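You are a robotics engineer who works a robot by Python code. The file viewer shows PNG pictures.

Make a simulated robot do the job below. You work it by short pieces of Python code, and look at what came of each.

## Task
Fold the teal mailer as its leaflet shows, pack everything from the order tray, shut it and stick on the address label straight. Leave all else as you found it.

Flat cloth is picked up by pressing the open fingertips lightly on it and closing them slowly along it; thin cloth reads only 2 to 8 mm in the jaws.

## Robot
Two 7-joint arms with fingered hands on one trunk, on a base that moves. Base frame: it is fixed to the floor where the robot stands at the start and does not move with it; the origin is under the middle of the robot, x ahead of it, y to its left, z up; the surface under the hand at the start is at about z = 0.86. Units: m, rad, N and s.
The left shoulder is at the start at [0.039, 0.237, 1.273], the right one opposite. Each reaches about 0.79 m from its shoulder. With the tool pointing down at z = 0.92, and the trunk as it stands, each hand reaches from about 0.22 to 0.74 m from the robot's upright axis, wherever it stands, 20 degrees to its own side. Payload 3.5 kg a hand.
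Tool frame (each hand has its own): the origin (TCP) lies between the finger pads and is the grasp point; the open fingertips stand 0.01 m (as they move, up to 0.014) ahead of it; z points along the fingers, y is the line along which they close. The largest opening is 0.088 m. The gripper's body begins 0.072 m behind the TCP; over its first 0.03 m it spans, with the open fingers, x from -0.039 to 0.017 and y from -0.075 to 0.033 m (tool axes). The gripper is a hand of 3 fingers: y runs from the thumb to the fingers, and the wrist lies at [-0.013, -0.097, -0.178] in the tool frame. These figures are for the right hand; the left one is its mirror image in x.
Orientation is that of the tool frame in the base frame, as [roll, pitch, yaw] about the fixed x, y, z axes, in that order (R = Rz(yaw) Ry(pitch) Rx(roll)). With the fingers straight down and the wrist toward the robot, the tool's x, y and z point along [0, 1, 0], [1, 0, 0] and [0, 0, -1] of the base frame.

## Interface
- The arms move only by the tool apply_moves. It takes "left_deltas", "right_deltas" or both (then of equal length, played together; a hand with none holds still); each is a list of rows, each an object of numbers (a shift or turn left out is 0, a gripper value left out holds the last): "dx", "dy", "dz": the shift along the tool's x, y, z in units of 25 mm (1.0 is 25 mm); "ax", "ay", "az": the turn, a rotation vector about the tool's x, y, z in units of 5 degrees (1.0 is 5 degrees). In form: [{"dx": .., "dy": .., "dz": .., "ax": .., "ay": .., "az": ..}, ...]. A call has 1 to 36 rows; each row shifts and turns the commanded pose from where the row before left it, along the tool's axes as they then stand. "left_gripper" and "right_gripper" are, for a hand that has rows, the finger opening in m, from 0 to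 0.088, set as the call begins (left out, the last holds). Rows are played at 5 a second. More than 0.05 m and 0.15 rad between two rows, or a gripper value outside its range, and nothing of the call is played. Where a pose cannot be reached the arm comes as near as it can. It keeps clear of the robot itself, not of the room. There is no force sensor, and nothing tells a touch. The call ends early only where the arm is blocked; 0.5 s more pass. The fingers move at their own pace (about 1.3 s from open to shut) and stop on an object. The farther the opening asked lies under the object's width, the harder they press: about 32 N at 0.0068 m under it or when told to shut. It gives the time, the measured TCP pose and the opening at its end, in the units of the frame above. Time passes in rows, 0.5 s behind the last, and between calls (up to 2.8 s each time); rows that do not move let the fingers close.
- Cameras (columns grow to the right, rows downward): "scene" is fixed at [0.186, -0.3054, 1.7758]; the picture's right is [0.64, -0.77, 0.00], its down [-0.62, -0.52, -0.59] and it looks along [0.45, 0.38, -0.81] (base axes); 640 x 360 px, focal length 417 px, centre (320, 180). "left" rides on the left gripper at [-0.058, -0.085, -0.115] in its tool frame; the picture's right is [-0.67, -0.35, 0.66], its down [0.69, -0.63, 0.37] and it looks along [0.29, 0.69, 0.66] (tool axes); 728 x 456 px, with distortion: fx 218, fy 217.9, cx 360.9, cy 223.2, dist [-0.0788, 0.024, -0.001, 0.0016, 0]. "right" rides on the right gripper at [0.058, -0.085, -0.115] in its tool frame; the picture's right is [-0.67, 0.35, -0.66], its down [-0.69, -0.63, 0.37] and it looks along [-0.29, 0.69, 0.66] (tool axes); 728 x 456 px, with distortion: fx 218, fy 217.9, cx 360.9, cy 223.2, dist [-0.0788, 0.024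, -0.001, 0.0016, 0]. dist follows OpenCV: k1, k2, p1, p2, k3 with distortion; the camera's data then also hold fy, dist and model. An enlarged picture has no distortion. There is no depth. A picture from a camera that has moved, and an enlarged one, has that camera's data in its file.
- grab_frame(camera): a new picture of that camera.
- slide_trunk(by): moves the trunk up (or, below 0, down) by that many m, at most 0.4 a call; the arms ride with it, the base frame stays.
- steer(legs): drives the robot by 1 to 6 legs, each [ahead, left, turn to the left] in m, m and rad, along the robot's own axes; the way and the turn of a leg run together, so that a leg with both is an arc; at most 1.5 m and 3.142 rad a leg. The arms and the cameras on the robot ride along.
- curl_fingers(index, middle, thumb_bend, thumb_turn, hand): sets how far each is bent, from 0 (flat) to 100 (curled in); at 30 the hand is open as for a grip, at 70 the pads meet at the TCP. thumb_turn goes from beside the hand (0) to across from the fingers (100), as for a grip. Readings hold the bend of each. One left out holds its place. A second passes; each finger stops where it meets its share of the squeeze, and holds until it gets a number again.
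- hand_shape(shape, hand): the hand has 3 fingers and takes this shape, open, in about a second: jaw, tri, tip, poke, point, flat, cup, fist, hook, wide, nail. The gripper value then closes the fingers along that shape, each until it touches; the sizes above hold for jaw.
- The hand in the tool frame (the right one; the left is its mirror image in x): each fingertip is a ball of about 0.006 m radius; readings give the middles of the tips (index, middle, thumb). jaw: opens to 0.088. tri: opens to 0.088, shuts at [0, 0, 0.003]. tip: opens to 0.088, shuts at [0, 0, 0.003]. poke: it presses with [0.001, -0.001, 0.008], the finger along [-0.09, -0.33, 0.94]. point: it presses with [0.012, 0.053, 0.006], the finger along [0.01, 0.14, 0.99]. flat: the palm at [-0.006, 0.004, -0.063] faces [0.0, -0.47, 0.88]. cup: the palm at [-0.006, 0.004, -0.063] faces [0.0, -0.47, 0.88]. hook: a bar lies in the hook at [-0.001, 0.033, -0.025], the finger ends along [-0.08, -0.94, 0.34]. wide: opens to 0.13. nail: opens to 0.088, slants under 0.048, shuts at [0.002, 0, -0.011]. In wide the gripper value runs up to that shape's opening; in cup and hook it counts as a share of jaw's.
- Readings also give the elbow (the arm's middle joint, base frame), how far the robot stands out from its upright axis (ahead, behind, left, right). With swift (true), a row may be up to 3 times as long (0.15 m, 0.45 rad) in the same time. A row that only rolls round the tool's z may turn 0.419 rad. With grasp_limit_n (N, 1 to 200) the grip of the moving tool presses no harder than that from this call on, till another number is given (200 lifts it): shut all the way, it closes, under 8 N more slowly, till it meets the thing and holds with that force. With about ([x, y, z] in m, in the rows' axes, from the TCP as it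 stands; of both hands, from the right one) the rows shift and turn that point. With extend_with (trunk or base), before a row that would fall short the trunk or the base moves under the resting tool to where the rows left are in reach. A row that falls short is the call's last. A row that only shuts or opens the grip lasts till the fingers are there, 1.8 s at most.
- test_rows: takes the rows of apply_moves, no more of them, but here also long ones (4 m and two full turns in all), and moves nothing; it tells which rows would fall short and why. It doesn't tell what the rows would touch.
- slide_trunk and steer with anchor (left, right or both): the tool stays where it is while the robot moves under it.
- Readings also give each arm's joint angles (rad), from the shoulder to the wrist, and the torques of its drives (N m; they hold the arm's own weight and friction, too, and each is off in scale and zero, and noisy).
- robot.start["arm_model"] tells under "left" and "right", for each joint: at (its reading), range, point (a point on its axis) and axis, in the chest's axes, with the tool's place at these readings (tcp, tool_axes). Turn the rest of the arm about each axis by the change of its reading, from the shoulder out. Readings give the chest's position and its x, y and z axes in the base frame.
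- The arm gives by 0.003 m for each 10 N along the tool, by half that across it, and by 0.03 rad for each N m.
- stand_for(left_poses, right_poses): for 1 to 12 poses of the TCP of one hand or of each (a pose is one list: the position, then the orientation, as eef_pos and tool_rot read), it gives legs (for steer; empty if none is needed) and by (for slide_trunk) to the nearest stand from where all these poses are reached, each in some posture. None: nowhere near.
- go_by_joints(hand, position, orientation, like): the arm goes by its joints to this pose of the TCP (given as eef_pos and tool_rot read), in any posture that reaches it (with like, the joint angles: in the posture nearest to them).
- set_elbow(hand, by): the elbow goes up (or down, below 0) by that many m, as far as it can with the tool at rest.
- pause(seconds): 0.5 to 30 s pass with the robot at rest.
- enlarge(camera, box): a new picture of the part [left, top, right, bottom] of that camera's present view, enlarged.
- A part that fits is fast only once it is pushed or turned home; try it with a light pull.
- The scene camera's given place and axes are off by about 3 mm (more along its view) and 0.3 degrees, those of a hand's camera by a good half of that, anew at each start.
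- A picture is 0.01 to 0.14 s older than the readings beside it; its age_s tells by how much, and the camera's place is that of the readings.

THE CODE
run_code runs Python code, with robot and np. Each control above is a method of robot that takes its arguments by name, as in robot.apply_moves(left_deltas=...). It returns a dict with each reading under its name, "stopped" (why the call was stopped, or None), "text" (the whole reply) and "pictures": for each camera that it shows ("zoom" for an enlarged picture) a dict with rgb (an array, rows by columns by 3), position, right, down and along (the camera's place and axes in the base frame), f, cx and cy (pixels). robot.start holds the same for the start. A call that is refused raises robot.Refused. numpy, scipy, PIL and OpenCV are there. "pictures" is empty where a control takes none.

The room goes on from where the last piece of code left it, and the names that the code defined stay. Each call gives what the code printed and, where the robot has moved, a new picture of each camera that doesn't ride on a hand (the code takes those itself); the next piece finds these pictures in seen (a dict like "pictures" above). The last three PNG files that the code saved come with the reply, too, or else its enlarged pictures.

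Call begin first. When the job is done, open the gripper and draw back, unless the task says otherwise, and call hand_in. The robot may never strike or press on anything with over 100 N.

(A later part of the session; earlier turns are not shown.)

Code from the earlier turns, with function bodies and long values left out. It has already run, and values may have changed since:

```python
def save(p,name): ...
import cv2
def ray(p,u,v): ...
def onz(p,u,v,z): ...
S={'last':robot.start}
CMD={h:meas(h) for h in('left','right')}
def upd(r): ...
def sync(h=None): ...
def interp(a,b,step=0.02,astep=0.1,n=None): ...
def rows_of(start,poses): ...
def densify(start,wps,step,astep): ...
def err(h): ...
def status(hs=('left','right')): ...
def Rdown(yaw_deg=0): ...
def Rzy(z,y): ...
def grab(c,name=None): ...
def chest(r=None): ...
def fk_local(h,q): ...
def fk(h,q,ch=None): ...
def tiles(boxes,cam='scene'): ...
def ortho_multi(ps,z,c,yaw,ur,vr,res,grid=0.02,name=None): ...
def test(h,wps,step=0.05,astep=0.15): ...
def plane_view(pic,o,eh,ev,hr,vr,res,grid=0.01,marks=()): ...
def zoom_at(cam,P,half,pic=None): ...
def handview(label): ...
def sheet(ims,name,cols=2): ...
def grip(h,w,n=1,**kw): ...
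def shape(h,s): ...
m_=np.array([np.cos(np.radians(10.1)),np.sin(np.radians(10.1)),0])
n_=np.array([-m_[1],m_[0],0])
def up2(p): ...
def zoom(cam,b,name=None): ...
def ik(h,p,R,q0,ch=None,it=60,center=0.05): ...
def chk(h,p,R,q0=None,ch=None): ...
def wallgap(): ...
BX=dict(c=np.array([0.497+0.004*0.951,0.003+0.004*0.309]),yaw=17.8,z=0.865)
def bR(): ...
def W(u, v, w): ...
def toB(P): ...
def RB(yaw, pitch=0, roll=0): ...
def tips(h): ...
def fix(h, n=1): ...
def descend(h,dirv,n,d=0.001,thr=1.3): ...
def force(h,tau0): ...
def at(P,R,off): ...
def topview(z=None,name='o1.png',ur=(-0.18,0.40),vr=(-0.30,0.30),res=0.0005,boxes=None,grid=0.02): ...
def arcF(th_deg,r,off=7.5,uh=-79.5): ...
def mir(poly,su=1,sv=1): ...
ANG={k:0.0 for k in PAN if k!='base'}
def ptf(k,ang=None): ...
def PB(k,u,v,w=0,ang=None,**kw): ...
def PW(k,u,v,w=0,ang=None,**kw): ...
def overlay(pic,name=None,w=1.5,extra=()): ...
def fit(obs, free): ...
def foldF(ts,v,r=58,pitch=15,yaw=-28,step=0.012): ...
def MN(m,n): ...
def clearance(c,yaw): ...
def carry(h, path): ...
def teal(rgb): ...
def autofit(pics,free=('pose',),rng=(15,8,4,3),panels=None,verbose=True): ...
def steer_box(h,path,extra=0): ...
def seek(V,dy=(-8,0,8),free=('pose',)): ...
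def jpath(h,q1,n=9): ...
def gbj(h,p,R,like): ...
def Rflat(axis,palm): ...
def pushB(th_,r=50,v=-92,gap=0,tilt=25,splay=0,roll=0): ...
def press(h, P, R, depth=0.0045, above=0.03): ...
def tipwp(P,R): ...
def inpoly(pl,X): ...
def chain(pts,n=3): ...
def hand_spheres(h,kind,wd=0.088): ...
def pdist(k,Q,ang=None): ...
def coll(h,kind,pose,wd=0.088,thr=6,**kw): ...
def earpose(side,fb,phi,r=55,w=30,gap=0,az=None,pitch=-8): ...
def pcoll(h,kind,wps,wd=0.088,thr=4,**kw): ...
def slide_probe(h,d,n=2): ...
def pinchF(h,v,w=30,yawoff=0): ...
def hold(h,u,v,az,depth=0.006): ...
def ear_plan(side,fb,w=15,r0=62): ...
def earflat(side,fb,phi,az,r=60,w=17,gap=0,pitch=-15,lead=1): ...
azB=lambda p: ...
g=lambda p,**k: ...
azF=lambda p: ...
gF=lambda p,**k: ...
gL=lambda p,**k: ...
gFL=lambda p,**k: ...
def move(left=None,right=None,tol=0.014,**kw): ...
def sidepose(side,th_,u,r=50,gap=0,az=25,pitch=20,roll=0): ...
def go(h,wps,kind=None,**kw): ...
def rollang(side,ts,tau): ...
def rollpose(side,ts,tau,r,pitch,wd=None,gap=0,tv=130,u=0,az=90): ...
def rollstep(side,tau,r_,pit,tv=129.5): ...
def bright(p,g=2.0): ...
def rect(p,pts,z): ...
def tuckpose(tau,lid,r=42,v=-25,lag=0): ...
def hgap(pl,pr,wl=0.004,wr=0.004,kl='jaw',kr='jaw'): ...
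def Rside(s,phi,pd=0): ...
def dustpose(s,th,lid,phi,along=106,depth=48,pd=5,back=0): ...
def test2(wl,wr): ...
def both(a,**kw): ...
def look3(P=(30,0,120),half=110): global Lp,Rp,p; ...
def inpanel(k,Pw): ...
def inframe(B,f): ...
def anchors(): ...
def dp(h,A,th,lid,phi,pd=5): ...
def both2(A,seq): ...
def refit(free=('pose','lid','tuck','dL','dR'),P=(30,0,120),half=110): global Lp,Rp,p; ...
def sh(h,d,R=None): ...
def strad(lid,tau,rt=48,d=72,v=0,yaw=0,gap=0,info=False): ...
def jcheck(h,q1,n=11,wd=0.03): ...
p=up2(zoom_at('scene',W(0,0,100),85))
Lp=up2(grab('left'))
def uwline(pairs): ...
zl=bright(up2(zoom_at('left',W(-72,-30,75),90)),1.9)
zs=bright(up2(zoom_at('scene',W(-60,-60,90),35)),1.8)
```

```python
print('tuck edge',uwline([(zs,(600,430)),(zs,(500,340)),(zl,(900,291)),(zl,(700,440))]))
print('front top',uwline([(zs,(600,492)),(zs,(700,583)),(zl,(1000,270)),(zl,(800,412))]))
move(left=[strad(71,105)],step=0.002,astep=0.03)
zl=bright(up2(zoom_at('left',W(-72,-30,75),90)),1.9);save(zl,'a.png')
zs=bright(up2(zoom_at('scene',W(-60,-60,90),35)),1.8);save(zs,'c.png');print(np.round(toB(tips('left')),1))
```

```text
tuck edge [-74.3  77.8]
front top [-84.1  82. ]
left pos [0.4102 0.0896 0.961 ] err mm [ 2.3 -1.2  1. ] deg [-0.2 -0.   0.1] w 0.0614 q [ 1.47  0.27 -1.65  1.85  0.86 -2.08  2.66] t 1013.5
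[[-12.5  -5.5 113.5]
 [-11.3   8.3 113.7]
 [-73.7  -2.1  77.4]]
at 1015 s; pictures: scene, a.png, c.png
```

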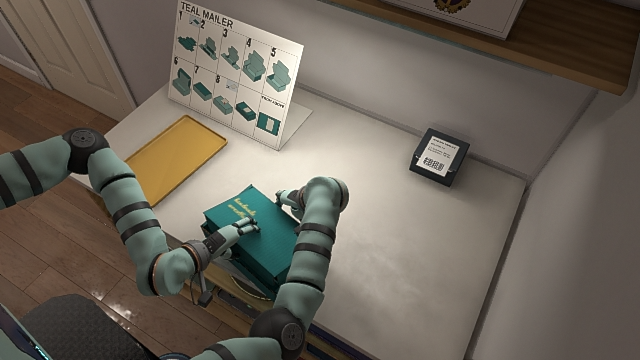

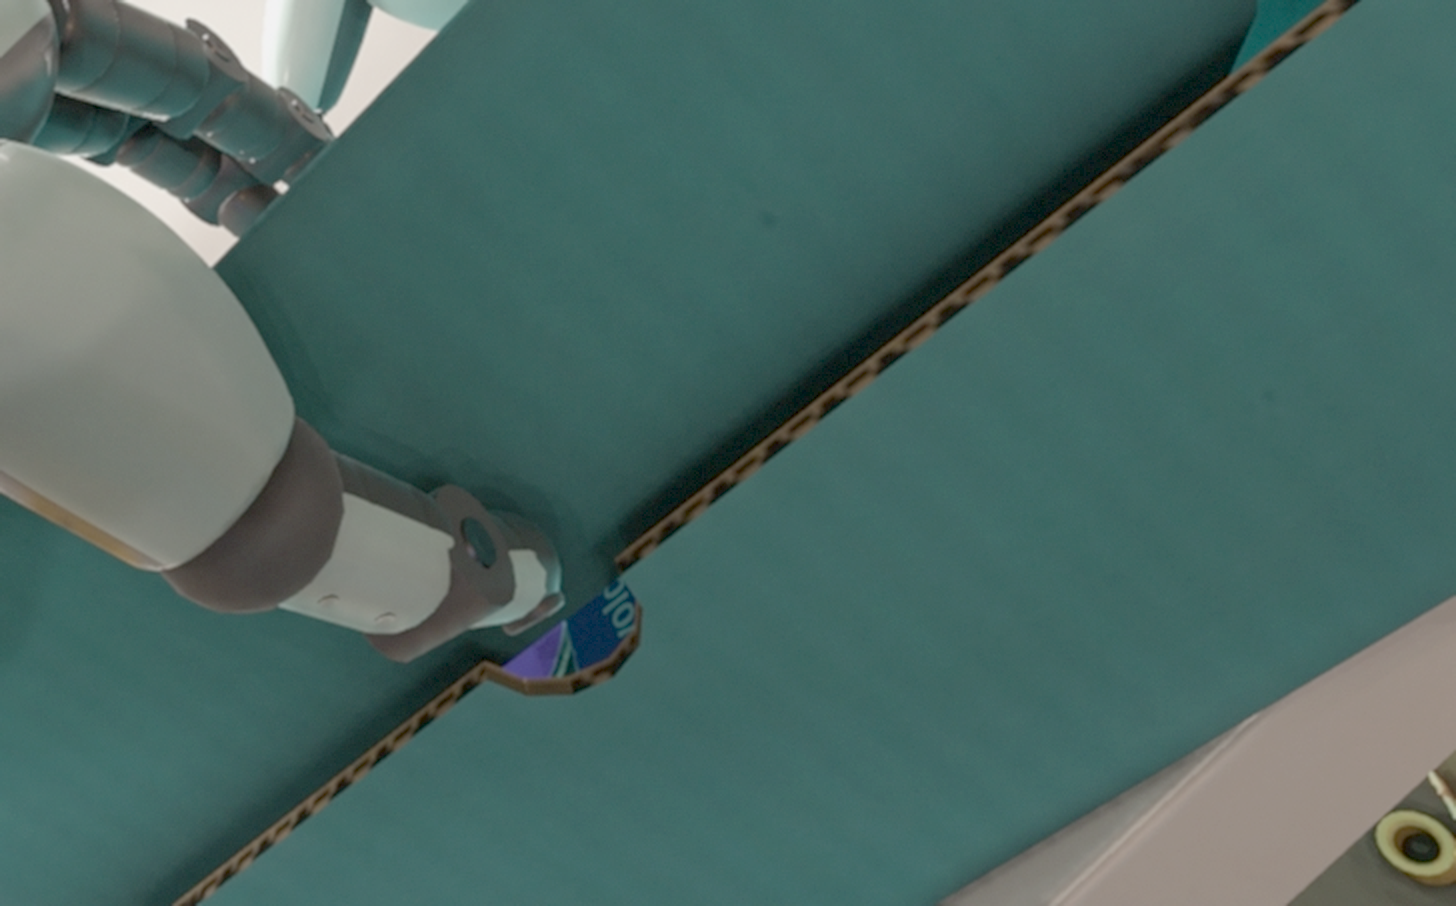

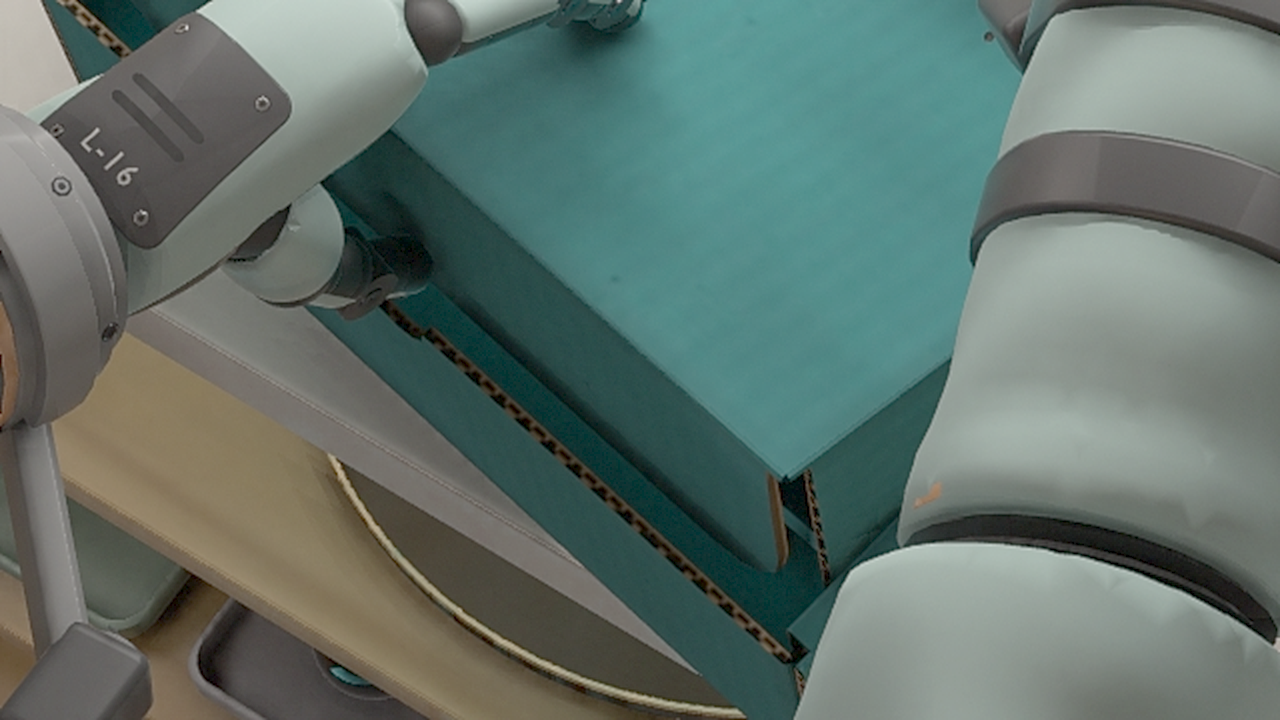

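```python
def fpose(lid,pit,rf=52,d=72,v=0,dz=0):
    Fc=PB('lid',305.5-rf,v,-7.5,lid=lid)
    return at(W(*Fc)+[0,0,dz/1000],RB(0,pit),[0,d/2000,0.002])
print(np.round(toB(fpose(71,31)[0]),1),np.round(toB(CMD['left'][0]),1))
wp=[fpose(72.5,24),fpose(75,16),fpose(78,8),fpose(81,3)]
for q,l in zip(wp,(72.5,75,78,81)): print(np.round(toB(q[0]+q[1]@np.array([0,-0.036,0.002]))),[c for c in coll('left','jaw',q,0.06,thr=5,lid=l,tuck=96) if 'lid' not in c])
go('left',wp,step=0.003,astep=0.04)
zl=bright(up2(zoom_at('left',W(-72,-30,75),110)),1.9);save(zl,'a.png')
zs=bright(up2(zoom_at('scene',W(-20,0,80),60)),1.8);save(zs,'c.png');print(np.round(toB(tips('left')),1))
```

```text
[-45.9  -0.   96.9] [-47.2  -0.   97.5]
[-81.  -0.  82.] ['thumb-tuck:-2']
[-86.  -0.  87.] []
[-90.   0.  92.] []
[-92.   0.  93.] []
left pos [0.4036 0.0909 0.96  ] err mm [ 4.5 -0.2  0.6] deg [ 0.  -0.4  0.1] w 0.0601 q [ 1.52  0.34 -1.45  1.75  1.27 -1.79  2.28] t 1020.1
[[-15.9  -4.5  95.9]
 [-15.9   9.1  95.9]
 [-88.   -0.   93.5]]
at 1020 s; pictures: scene, a.png, c.png
```

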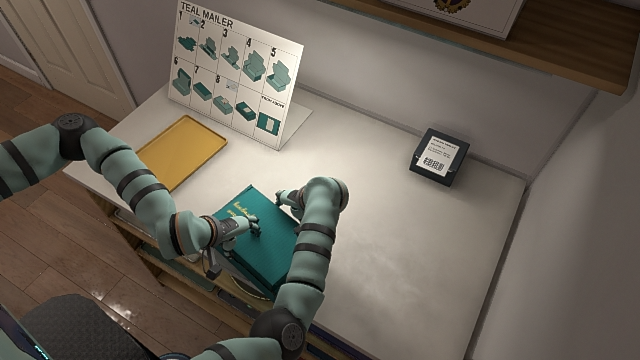

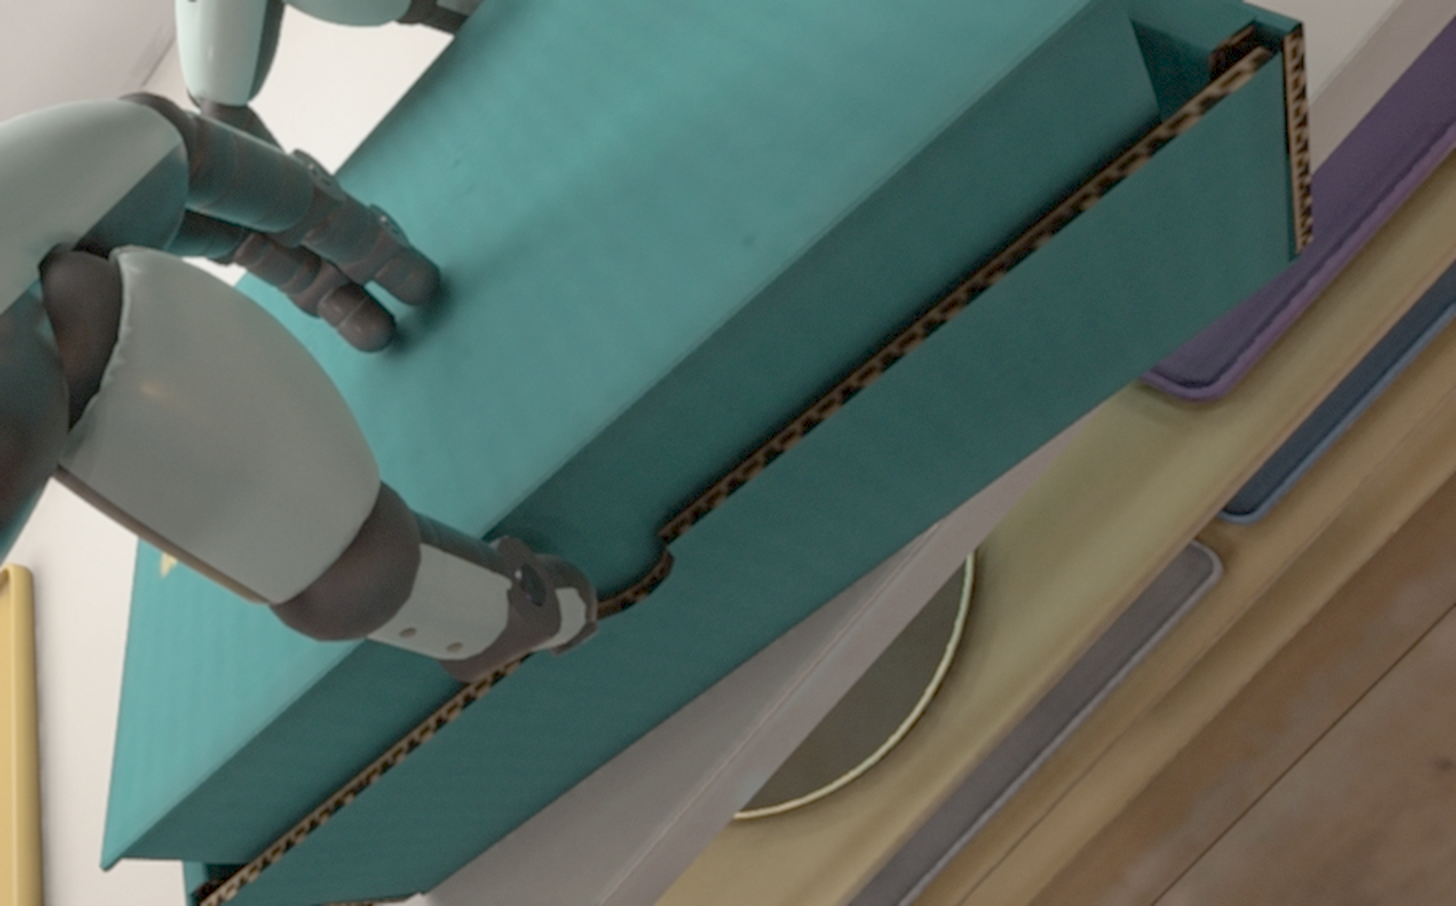

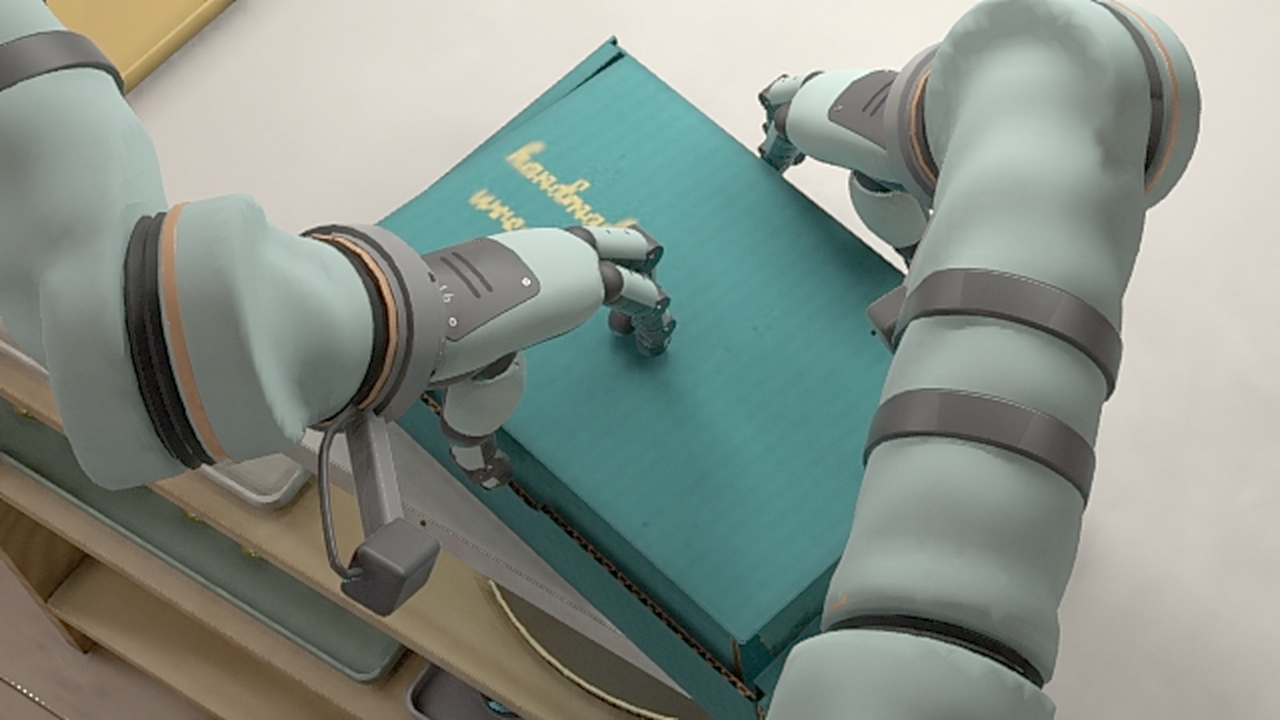

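```python
ANG.update(lid=81,tuck=94)
go('right',[(W(106,-10,47),RB(88)),(W(108,-20,130),RB(88)),(W(60,-200,140),RB(80,10)),(W(0,-260,70),RB(70,35))],'jaw');fix('right')
tau0=np.array(S['last']['left_joint torques'])
for l,pt in((85,-1),(88,-3),(90,-4),(91.5,-4)):
    go('left',[fpose(l,pt,rf=50)],step=0.002,astep=0.04,quiet=True);print(l,np.round(err('left')[0],1),np.round(toB(tips('left')),1).tolist(),np.round(force('left',tau0),1))
ANG.update(lid=91,tuck=90)
zl=bright(up2(zoom_at('left',W(-72,-30,75),110)),1.9);save(zl,'a.png')
zs=bright(up2(zoom_at('scene',W(-20,0,80),60)),1.8);save(zs,'c.png')
zr=bright(up2(zoom_at('right',W(-20,-100,70),90)),1.8);save(zr,'b.png')
```

```text
path 0 / 29 ['index-B:4']
right pos [ 0.4451 -0.1709  0.9326] err mm [ 0.1 -0.1  0.1] deg [-0.1  0.2  0.3] w 0.0831 q [ 0.29  0.86  0.02  1.35  2.49 -1.51 -0.95] t 1025.1
85 [ 2.9 -0.3  0.7] [[-21.1, -4.6, 89.1], [-19.4, 8.7, 89.5], [-93.2, -0.1, 91.9]] [-0.5 -0.3  1.5]
88 [ 2.6 -1.7  0.3] [[-22.2, -6.1, 83.4], [-22.8, 8.2, 83.5], [-94.1, -1.5, 88.5]] [0.1 1.4 1.9]
90 [ 2.2 -0.6 -0. ] [[-22.9, -5.2, 80.5], [-22.9, 8.2, 79.9], [-94.9, -0.4, 85.8]] [-0.5 -0.1  0.4]
91.5 [ 1.7 -1.3 -0.9] [[-23.2, -6.4, 76.1], [-23.0, 8.0, 75.8], [-95.5, -1.1, 82.2]] [-1.   1.4  1.5]
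at 1030 s; pictures: scene, a.png, c.png, b.png
```

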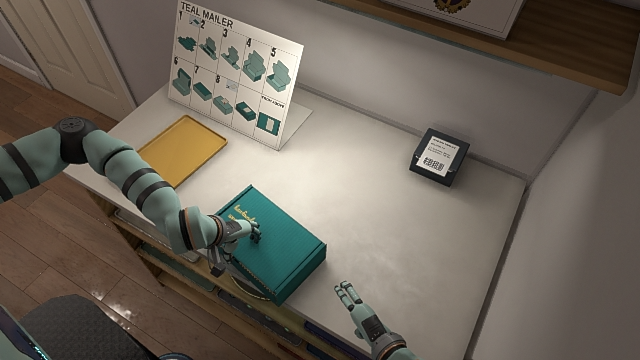

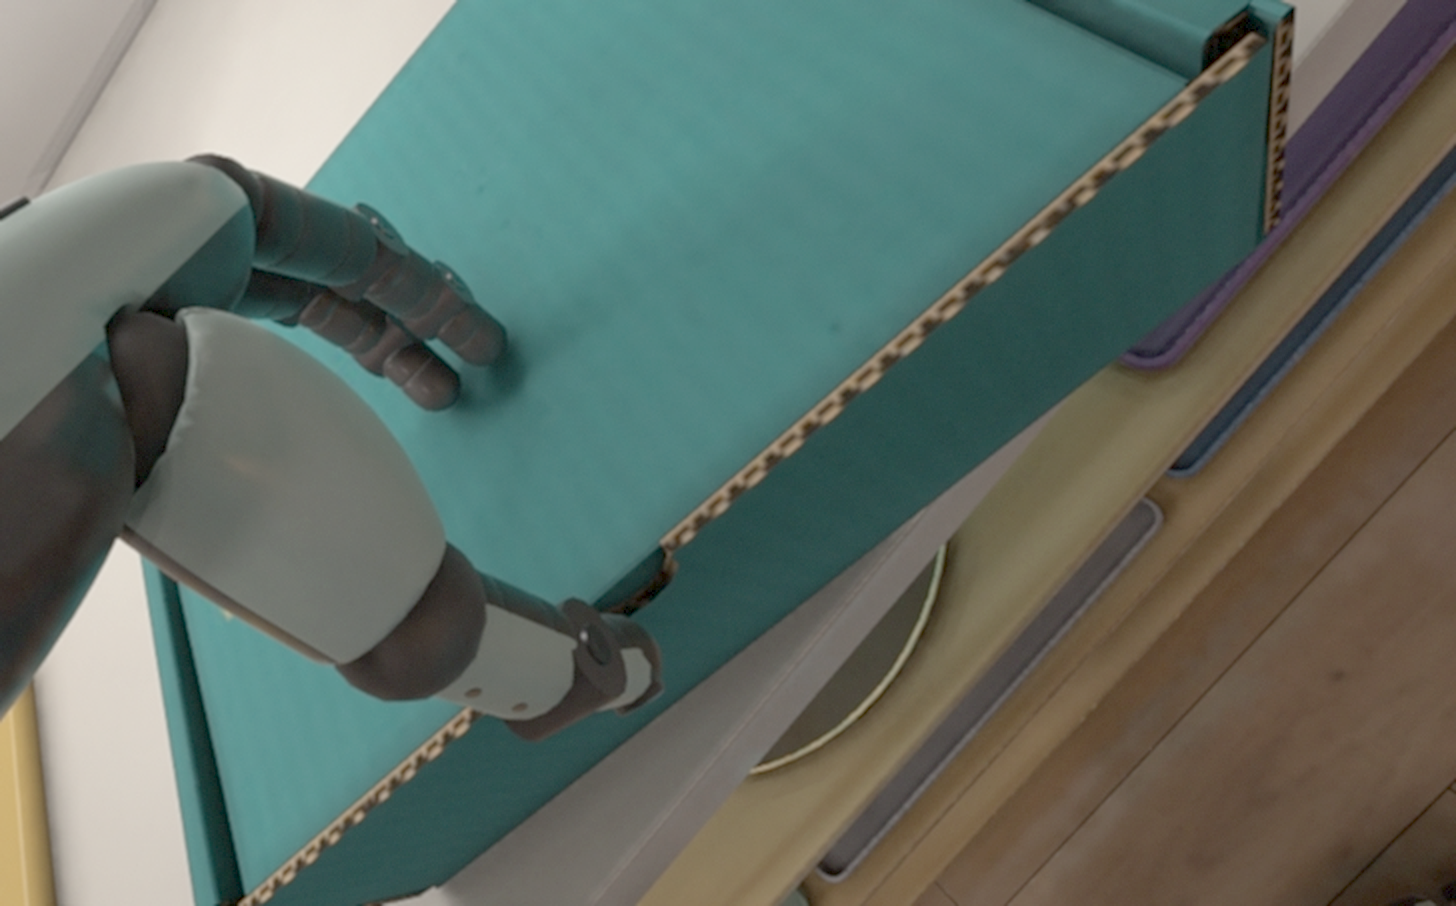

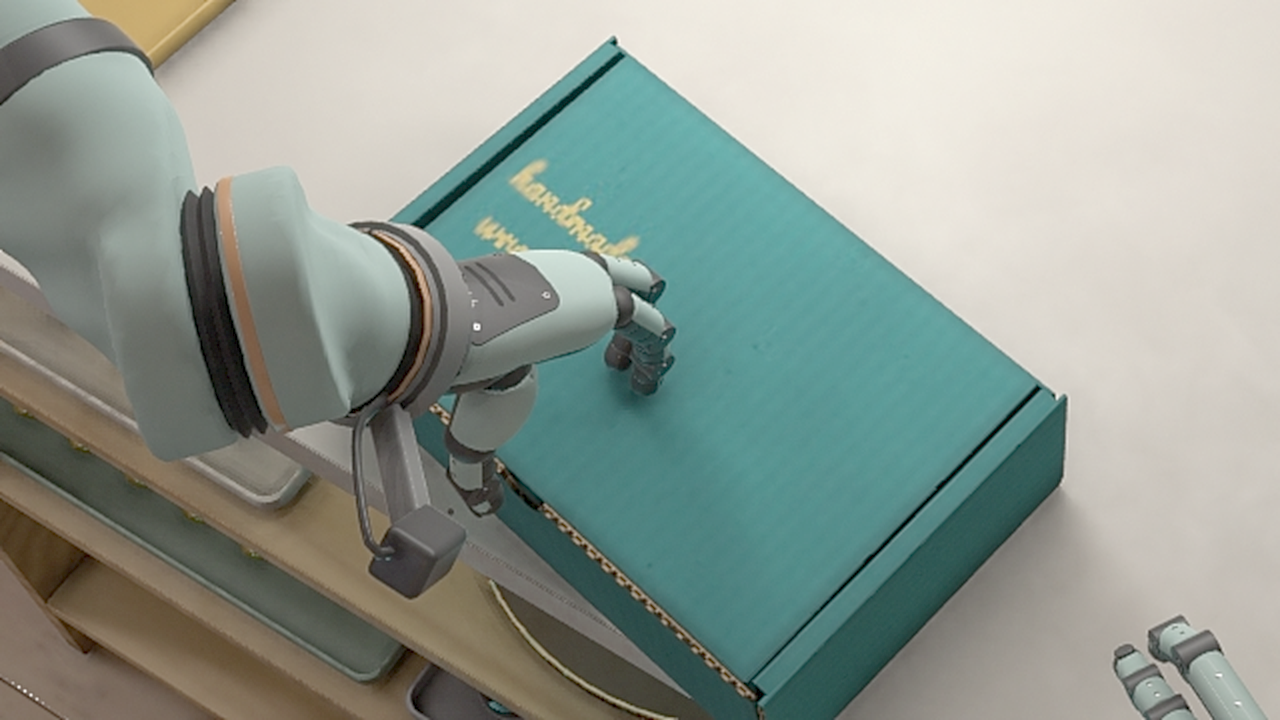

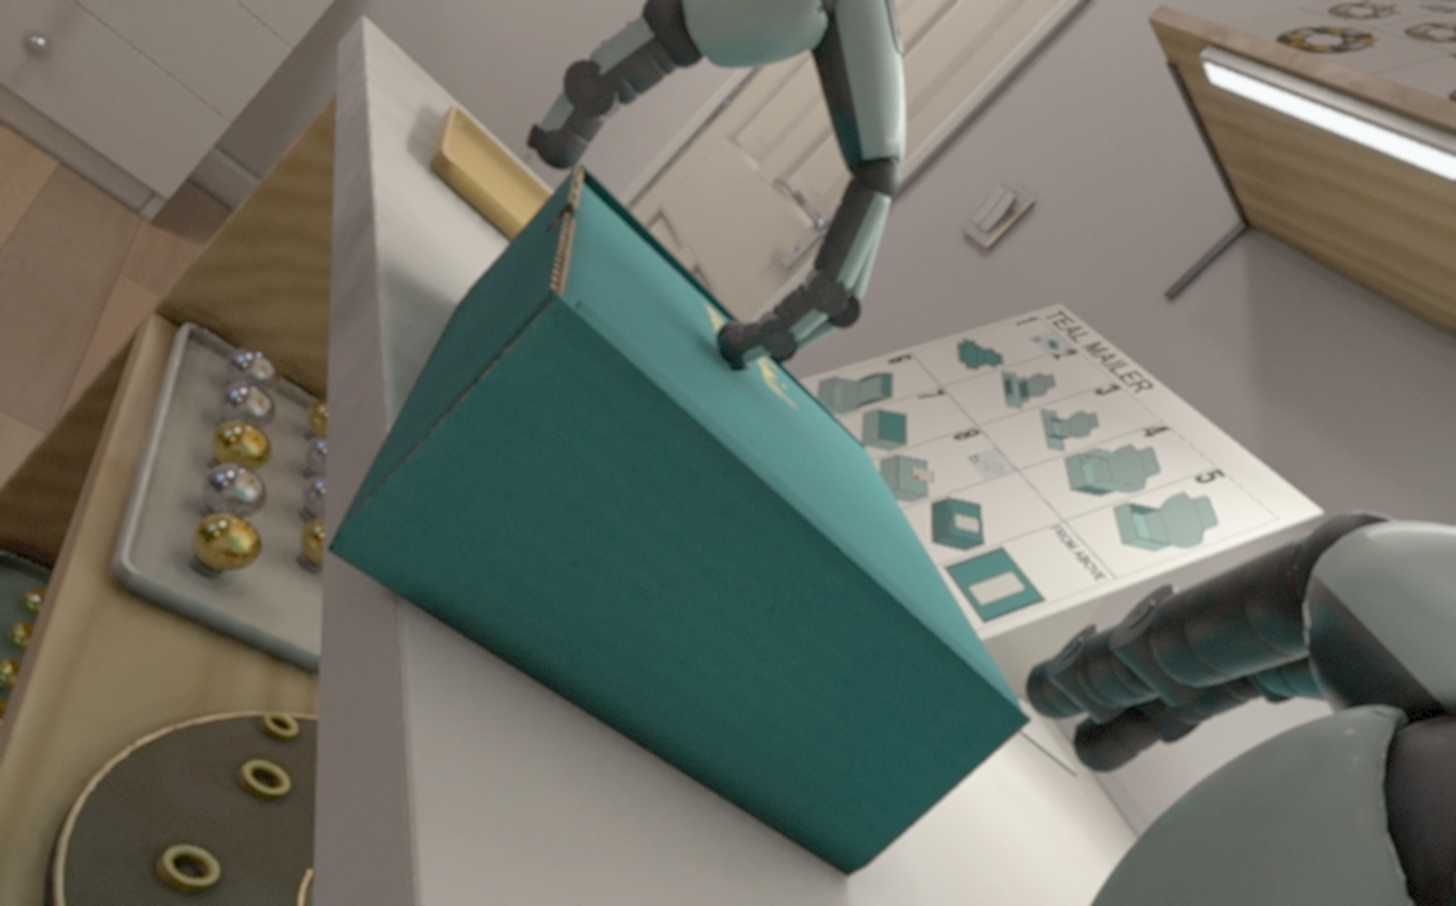

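```python
go('left',[fpose(91.5,-4,rf=50,dz=-2.5)],step=0.001,quiet=True);print(np.round(err('left')[0],1),np.round(toB(tips('left')),1).tolist(),np.round(force('left',tau0),1))
zr0=bright(up2(zoom_at('right',W(-60,-100,70),45)),1.8);save(zr0,'a.png')
go('left',[fpose(91.5,-4,rf=50,dz=8)],step=0.001,quiet=True)
go('left',[fpose(91.5,-4,rf=50,dz=45)],step=0.008,quiet=True)
upd(robot.pause(seconds=2))
zr=bright(up2(zoom_at('right',W(-60,-100,70),45)),1.8);save(zr,'b.png')
zs=bright(up2(zoom_at('scene',W(-20,0,80),60)),1.8);save(zs,'c.png')
```

```text
[ 3.1 -1.2  1.8] [[-21.8, -6.2, 76.5], [-23.3, 8.3, 76.5], [-94.1, -1.0, 82.3]] [-2.7  1.4 11.4]
at 1036 s; pictures: scene, a.png, b.png, c.png
```

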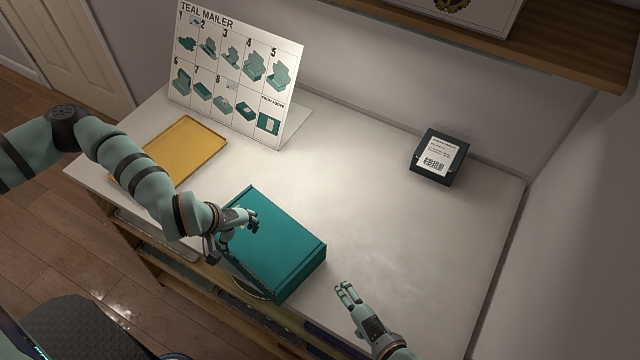

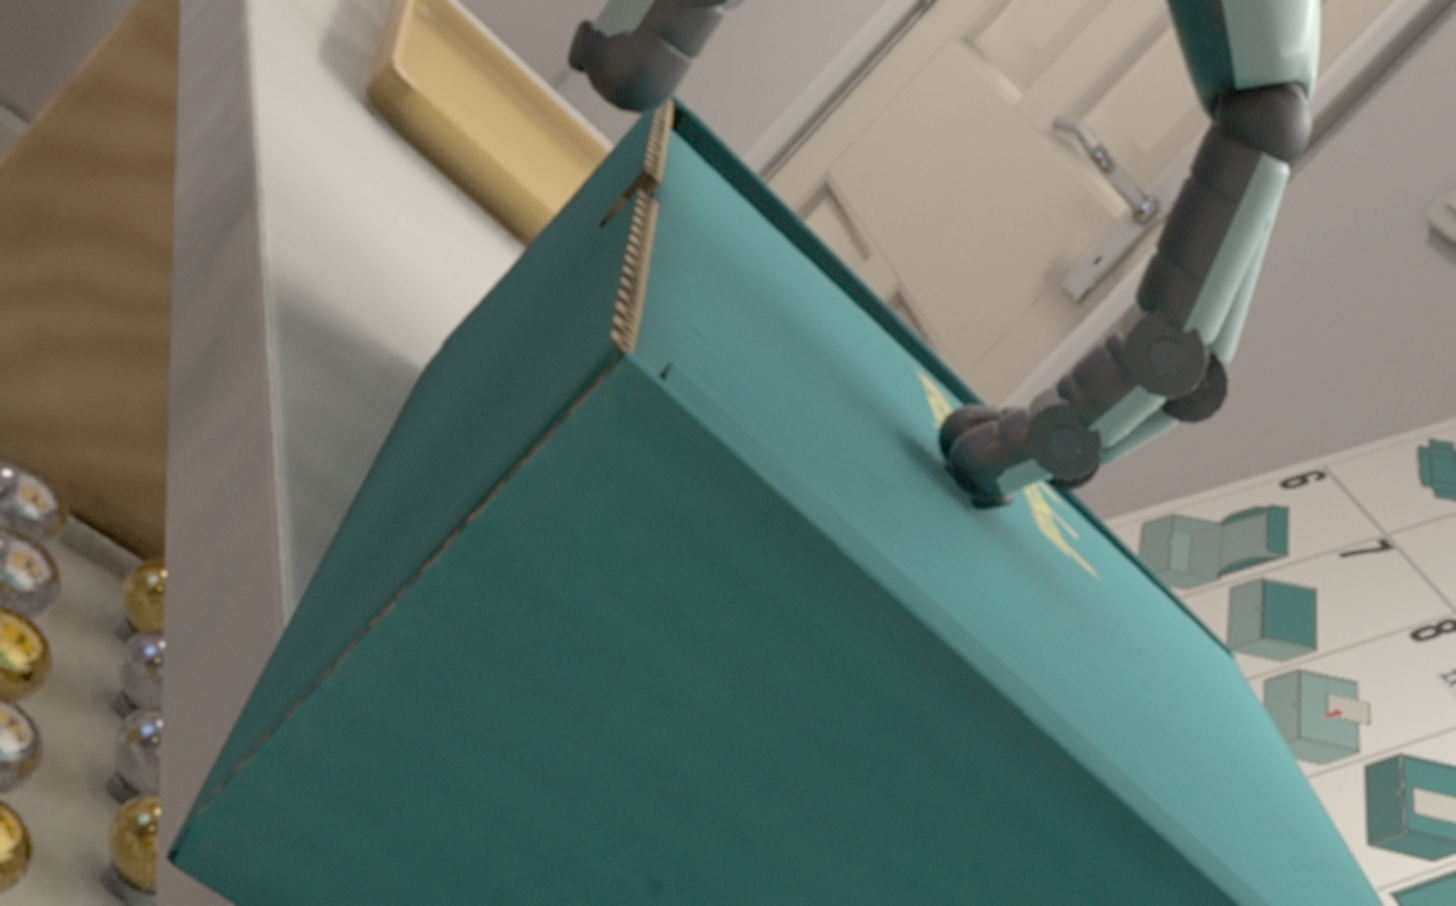

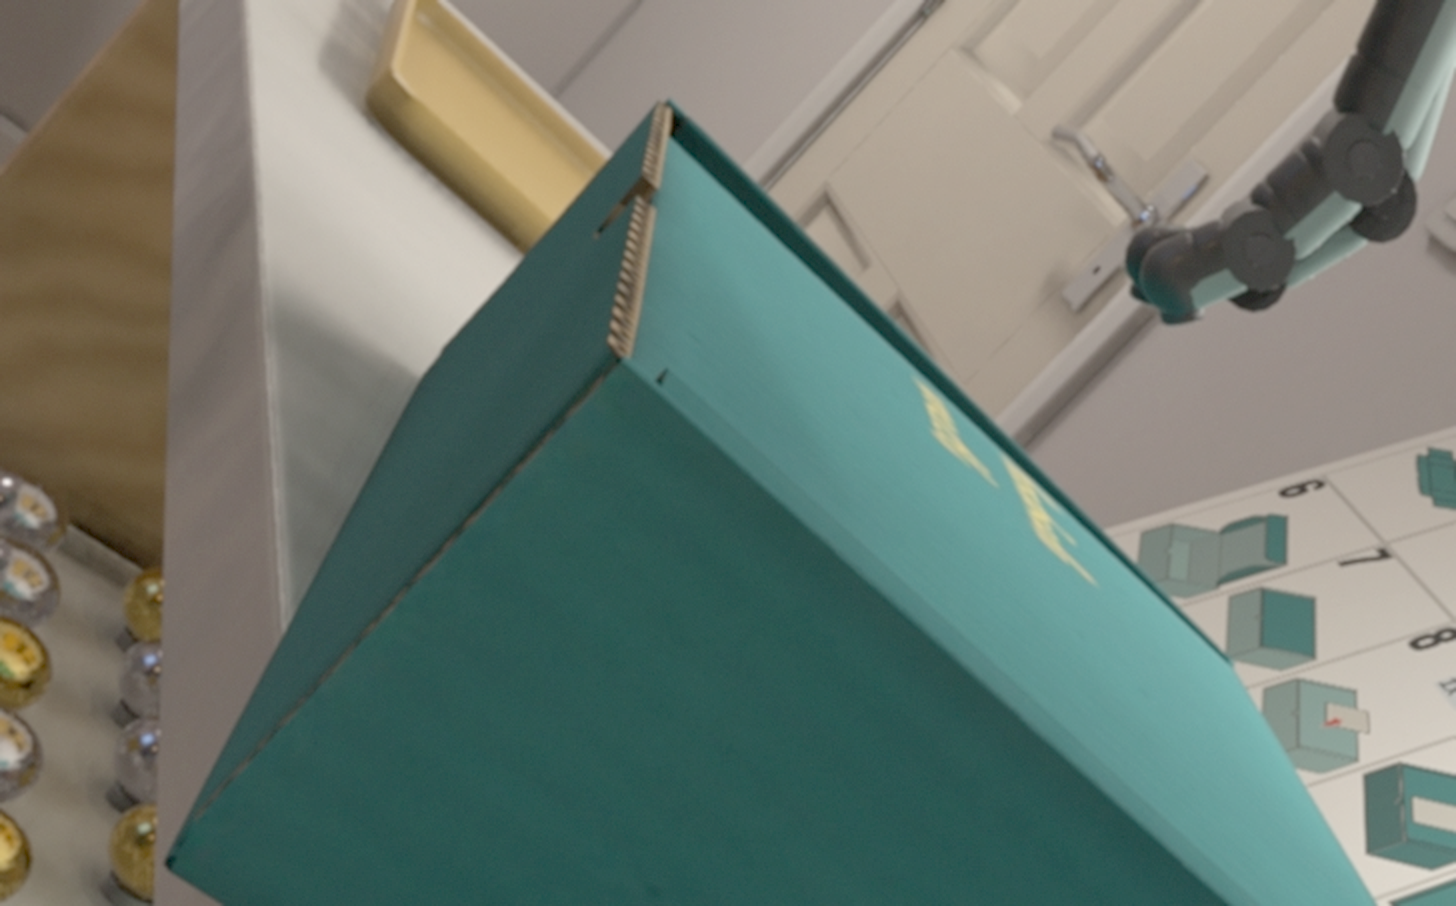

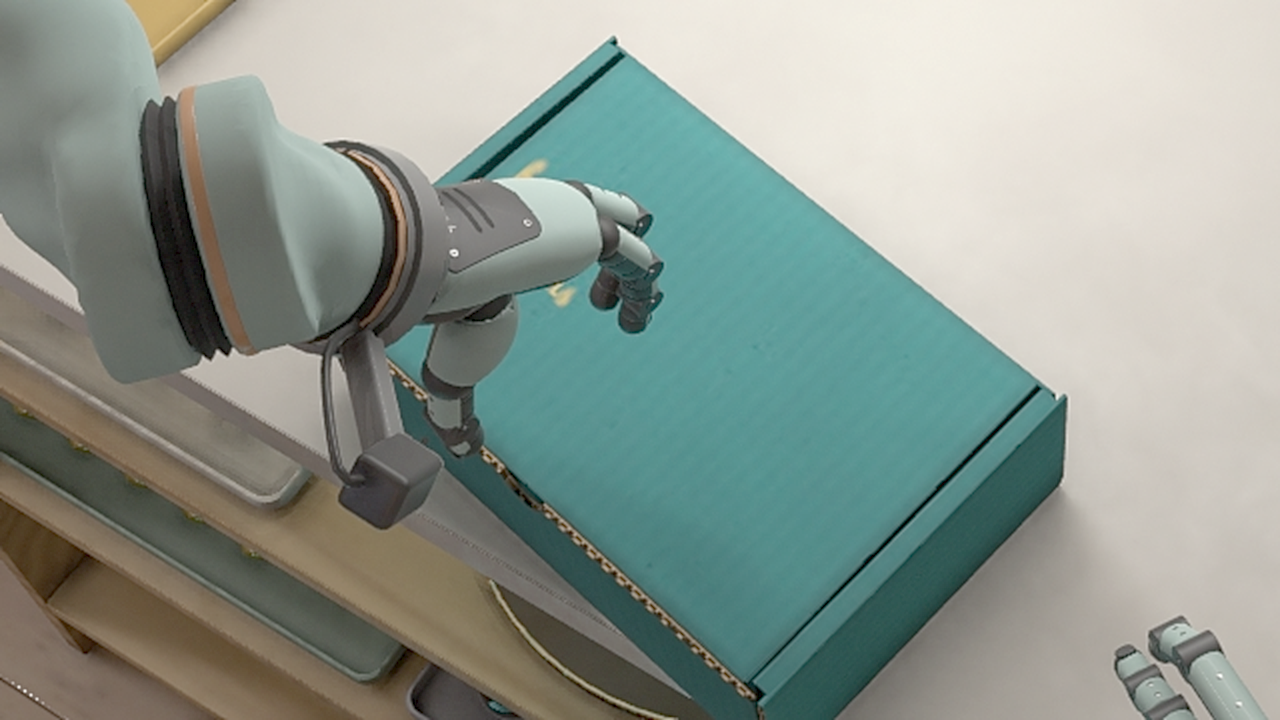

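```python
go('left',[(W(-50,120,170),RB(-25,5)),(W(-40,260,150),RB(-50,15))],quiet=True)
ZD=zoom('scene',[386,122,494,194],'a.png')
z=zoom('scene',[208,78,312,142],'b.png')
p=up2(zoom_at('scene',W(0,0,60),70));save(bright(p,1.5),'c.png')
```

```text
at 1040 s; pictures: scene, a.png, b.png, c.png
```

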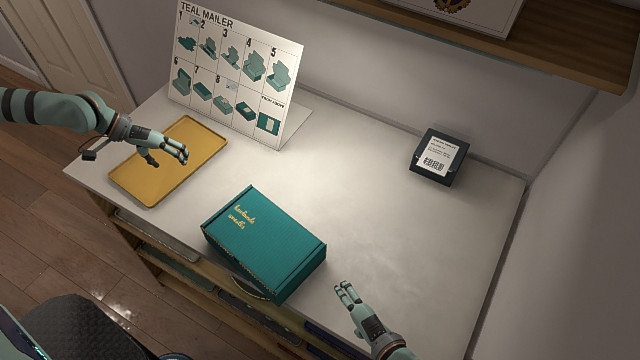

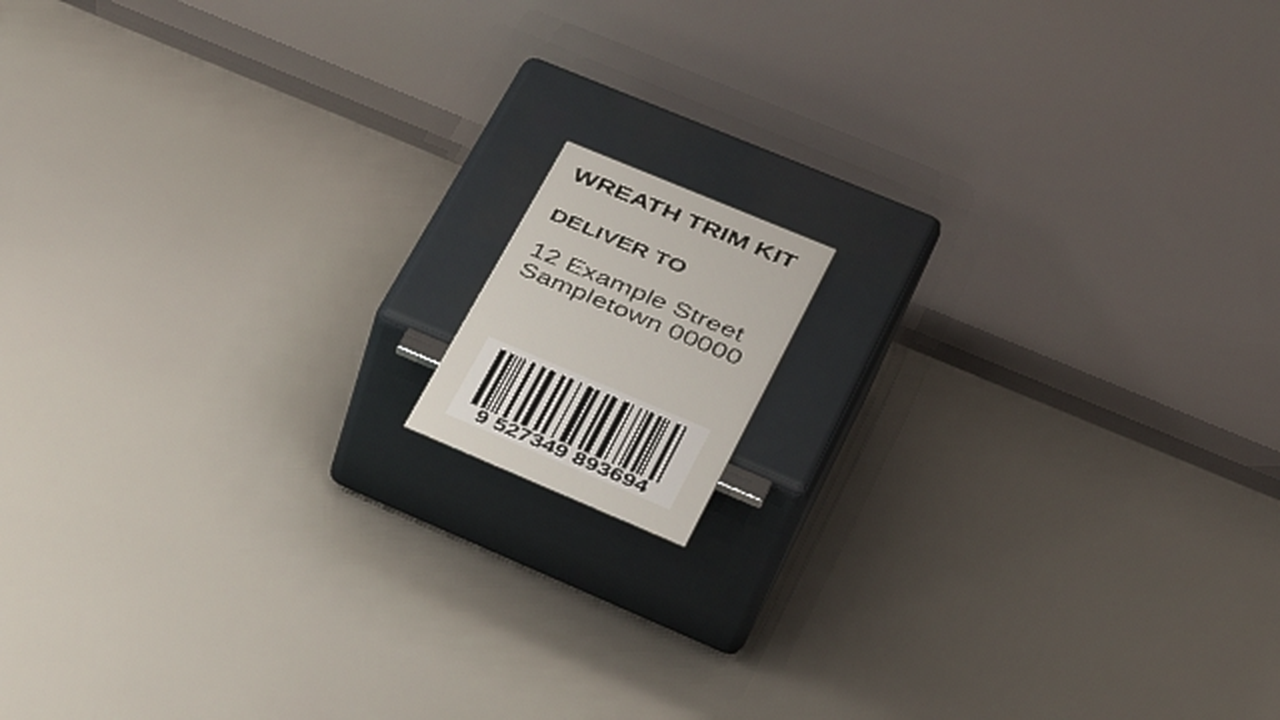

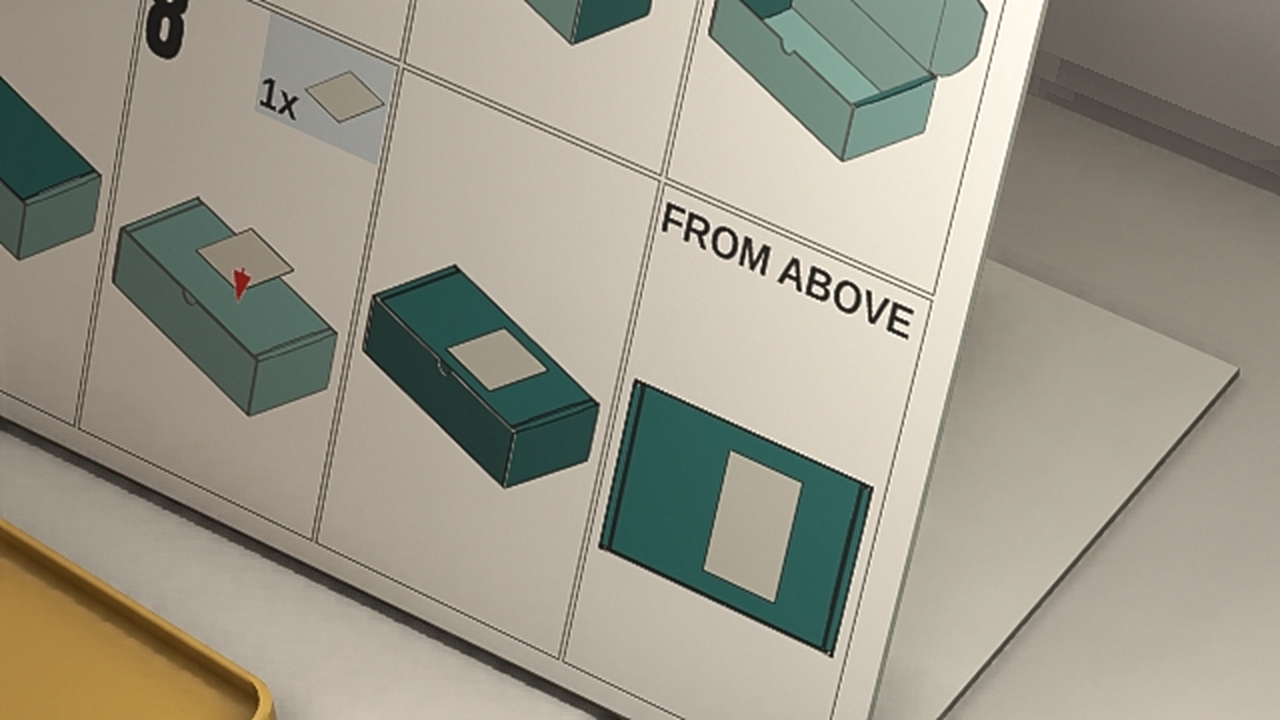

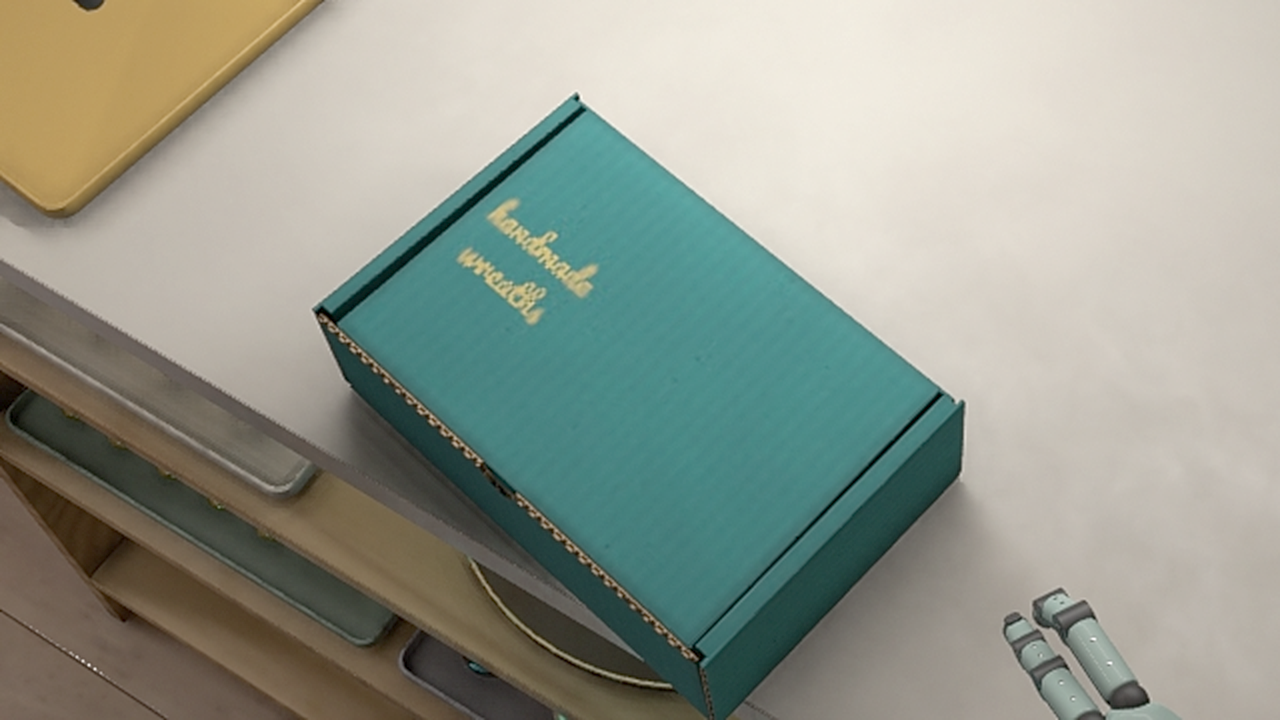

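```python
Hm=cv2.getPerspectiveTransform(np.float32([(636,380),(873,487),(832,657),(599,547)]),np.float32([(80.5,124.5),(80.5,-124.5),(-80.5,-124.5),(-80.5,124.5)]))
lab=cv2.perspectiveTransform(np.float32([[(731,451),(802,483),(775,604),(703,570)]]),Hm)[0];print(np.round(lab,1),lab.mean(0))
for b,t in(((333,480),(379,313)),((740,655),(807,490))):
    Pb=onz(ZD,*b,0.861);o=ZD['position'];d=ray(ZD,*t);s=((Pb-o)[:2]@d[:2])/(d[:2]@d[:2]);print(np.round(Pb,4),np.round(o+s*d,4))
for z in(0.93,0.94,0.95):
    print(z);c,a1,a2=rect(ZD,[(685,546),(836,249),(567,141),(404,427)],z)
    print('  near edge m,n',[(round(onz(ZD,*q,z)@m_,4),round(onz(ZD,*q,z)@n_,4)) for q in[(685,546),(404,427),(762,505),(397,352),(807,490),(379,313),(940,220),(530,57)]])
print(S['last']['robot x, y, heading'],S['last']['stands out'])
```

```text
[[ 56.4  16.9]
 [ 56.6 -57.5]
 [-57.9 -58.9]
 [-57.7  17.6]] [ -0.6534 -20.4713]
[ 0.8801 -0.045   0.861 ] [ 0.88   -0.0447  0.9329]
[ 0.9002 -0.1607  0.861 ] [ 0.8999 -0.1595  0.9332]
0.93
centre [ 0.9168 -0.0972  0.93  ] sides 114.1 76.0 az 9.7 99.7
  near edge m,n [(np.float64(0.8283), np.float64(-0.294)), (np.float64(0.8287), np.float64(-0.218)), (np.float64(0.8504), np.float64(-0.3065)), (np.float64(0.851), np.float64(-0.207)), (np.float64(0.8607), np.float64(-0.3148)), (np.float64(0.861), np.float64(-0.1978)), (np.float64(0.9659), np.float64(-0.3156)), (np.float64(0.9672), np.float64(-0.1989))]
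0.94
centre [ 0.9081 -0.0996  0.94  ] sides 112.7 75.1 az 9.7 99.7
  near edge m,n [(np.float64(0.8201), np.float64(-0.2944)), (np.float64(0.8204), np.float64(-0.2194)), (np.float64(0.8419), np.float64(-0.3068)), (np.float64(0.8425), np.float64(-0.2085)), (np.float64(0.8521), np.float64(-0.315)), (np.float64(0.8524), np.float64(-0.1994)), (np.float64(0.956), np.float64(-0.3158)), (np.float64(0.9573), np.float64(-0.2004))]
0.95
centre [ 0.8995 -0.1021  0.95  ] sides 111.4 74.2 az 9.7 99.7
  near edge m,n [(np.float64(0.8118), np.float64(-0.2949)), (np.float64(0.8121), np.float64(-0.2207)), (np.float64(0.8334), np.float64(-0.3071)), (np.float64(0.834), np.float64(-0.21)), (np.float64(0.8435), np.float64(-0.3152)), (np.float64(0.8437), np.float64(-0.201)), (np.float64(0.9461), np.float64(-0.316)), (np.float64(0.9474), np.float64(-0.202))]
[-0.0525, 0.1495, 0.056] [0.528, 0.263, 0.563, 0.561]
at 1040 s; pictures: none, as the robot has not moved
```

```python
Lp=up2(grab('left'));Rp=up2(grab('right'));p=up2(zoom_at('scene',W(0,0,60),90))
autofit([p,Lp,Rp],free=('pose',),rng=(8,4,3),panels=['F','SR','SL','base','B','spL','spR'])
c0=BX['c'].copy();y0=BX['yaw']
def boxpath(t,dist=0.048,y1=10.0):
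    ys=np.radians(np.linspace(y0,y0+(y1-y0)*min(1,t/0.85),20));c=c0+np.array([np.cos(ys).mean(),np.sin(ys).mean()])*dist*t
    return dict(c=c,yaw=y0+(y1-y0)*min(1,t/0.85),z=BX['z'])
push=[inframe(boxpath(t),lambda:(W(-92,-10,38),RB(96))) for t in np.linspace(0,1,8)]
ap=[(W(-60,-230,120),RB(75,15)),(W(-108,-60,125),RB(92)),(W(-106,-10,115),RB(96)),(W(-104,-10,38),RB(96))]
pcoll('right','jaw',ap);print(coll('right','jaw',push[0],0.088,thr=5));t=test('right',ap+push);print(t[:200])
if 'every row' in t:
    move(right=ap,quiet=True);fix('right')
    move(right=push,step=0.003,astep=0.02)
    BX.update(boxpath(1))
    move(right=[(W(-108,-10,40),RB(96)),(W(-108,-10,120),RB(96)),(W(-50,-240,150),RB(60,15))],quiet=True)
    Lp=up2(grab('left'));Rp=up2(grab('right'));p=up2(zoom_at('scene',W(0,0,60),90))
    autofit([p,Lp,Rp],free=('pose',),panels=['F','SR','SL','base','B','spL','spR'])
    overlay(bright(p,1.5),'b.png');overlay(bright(Rp,1.5),'c.png');print(wallgap())
```

```text
autofit [0.4571 0.0885] -1.29 {} n 409 med 0.91
['middle-F:-1', 'middle-tuck:4', 'thumb-F:-1', 'thumb-tuck:5']
every row is in reach
right fingertips at the last pose, as now bent (base frame): [[0.399, 0.114, 0.899], [0.412, 0.119, 0.898], [0.43, 0.02, 0.9]]
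right pos [0.4139 0.0662 0.9021] err mm [-2.1 -0.1  1.6] deg [-0.   0.2 -0.3] w 0.0827 q [ 0.85  0.68 -0.72  1.53  2.05 -1.64 -0.56] t 1050.9
autofit [0.5067 0.0949] 10.69 {} n 468 med 0.9
0.08134590665452314
at 1056 s; pictures: scene, b.png, c.png
```

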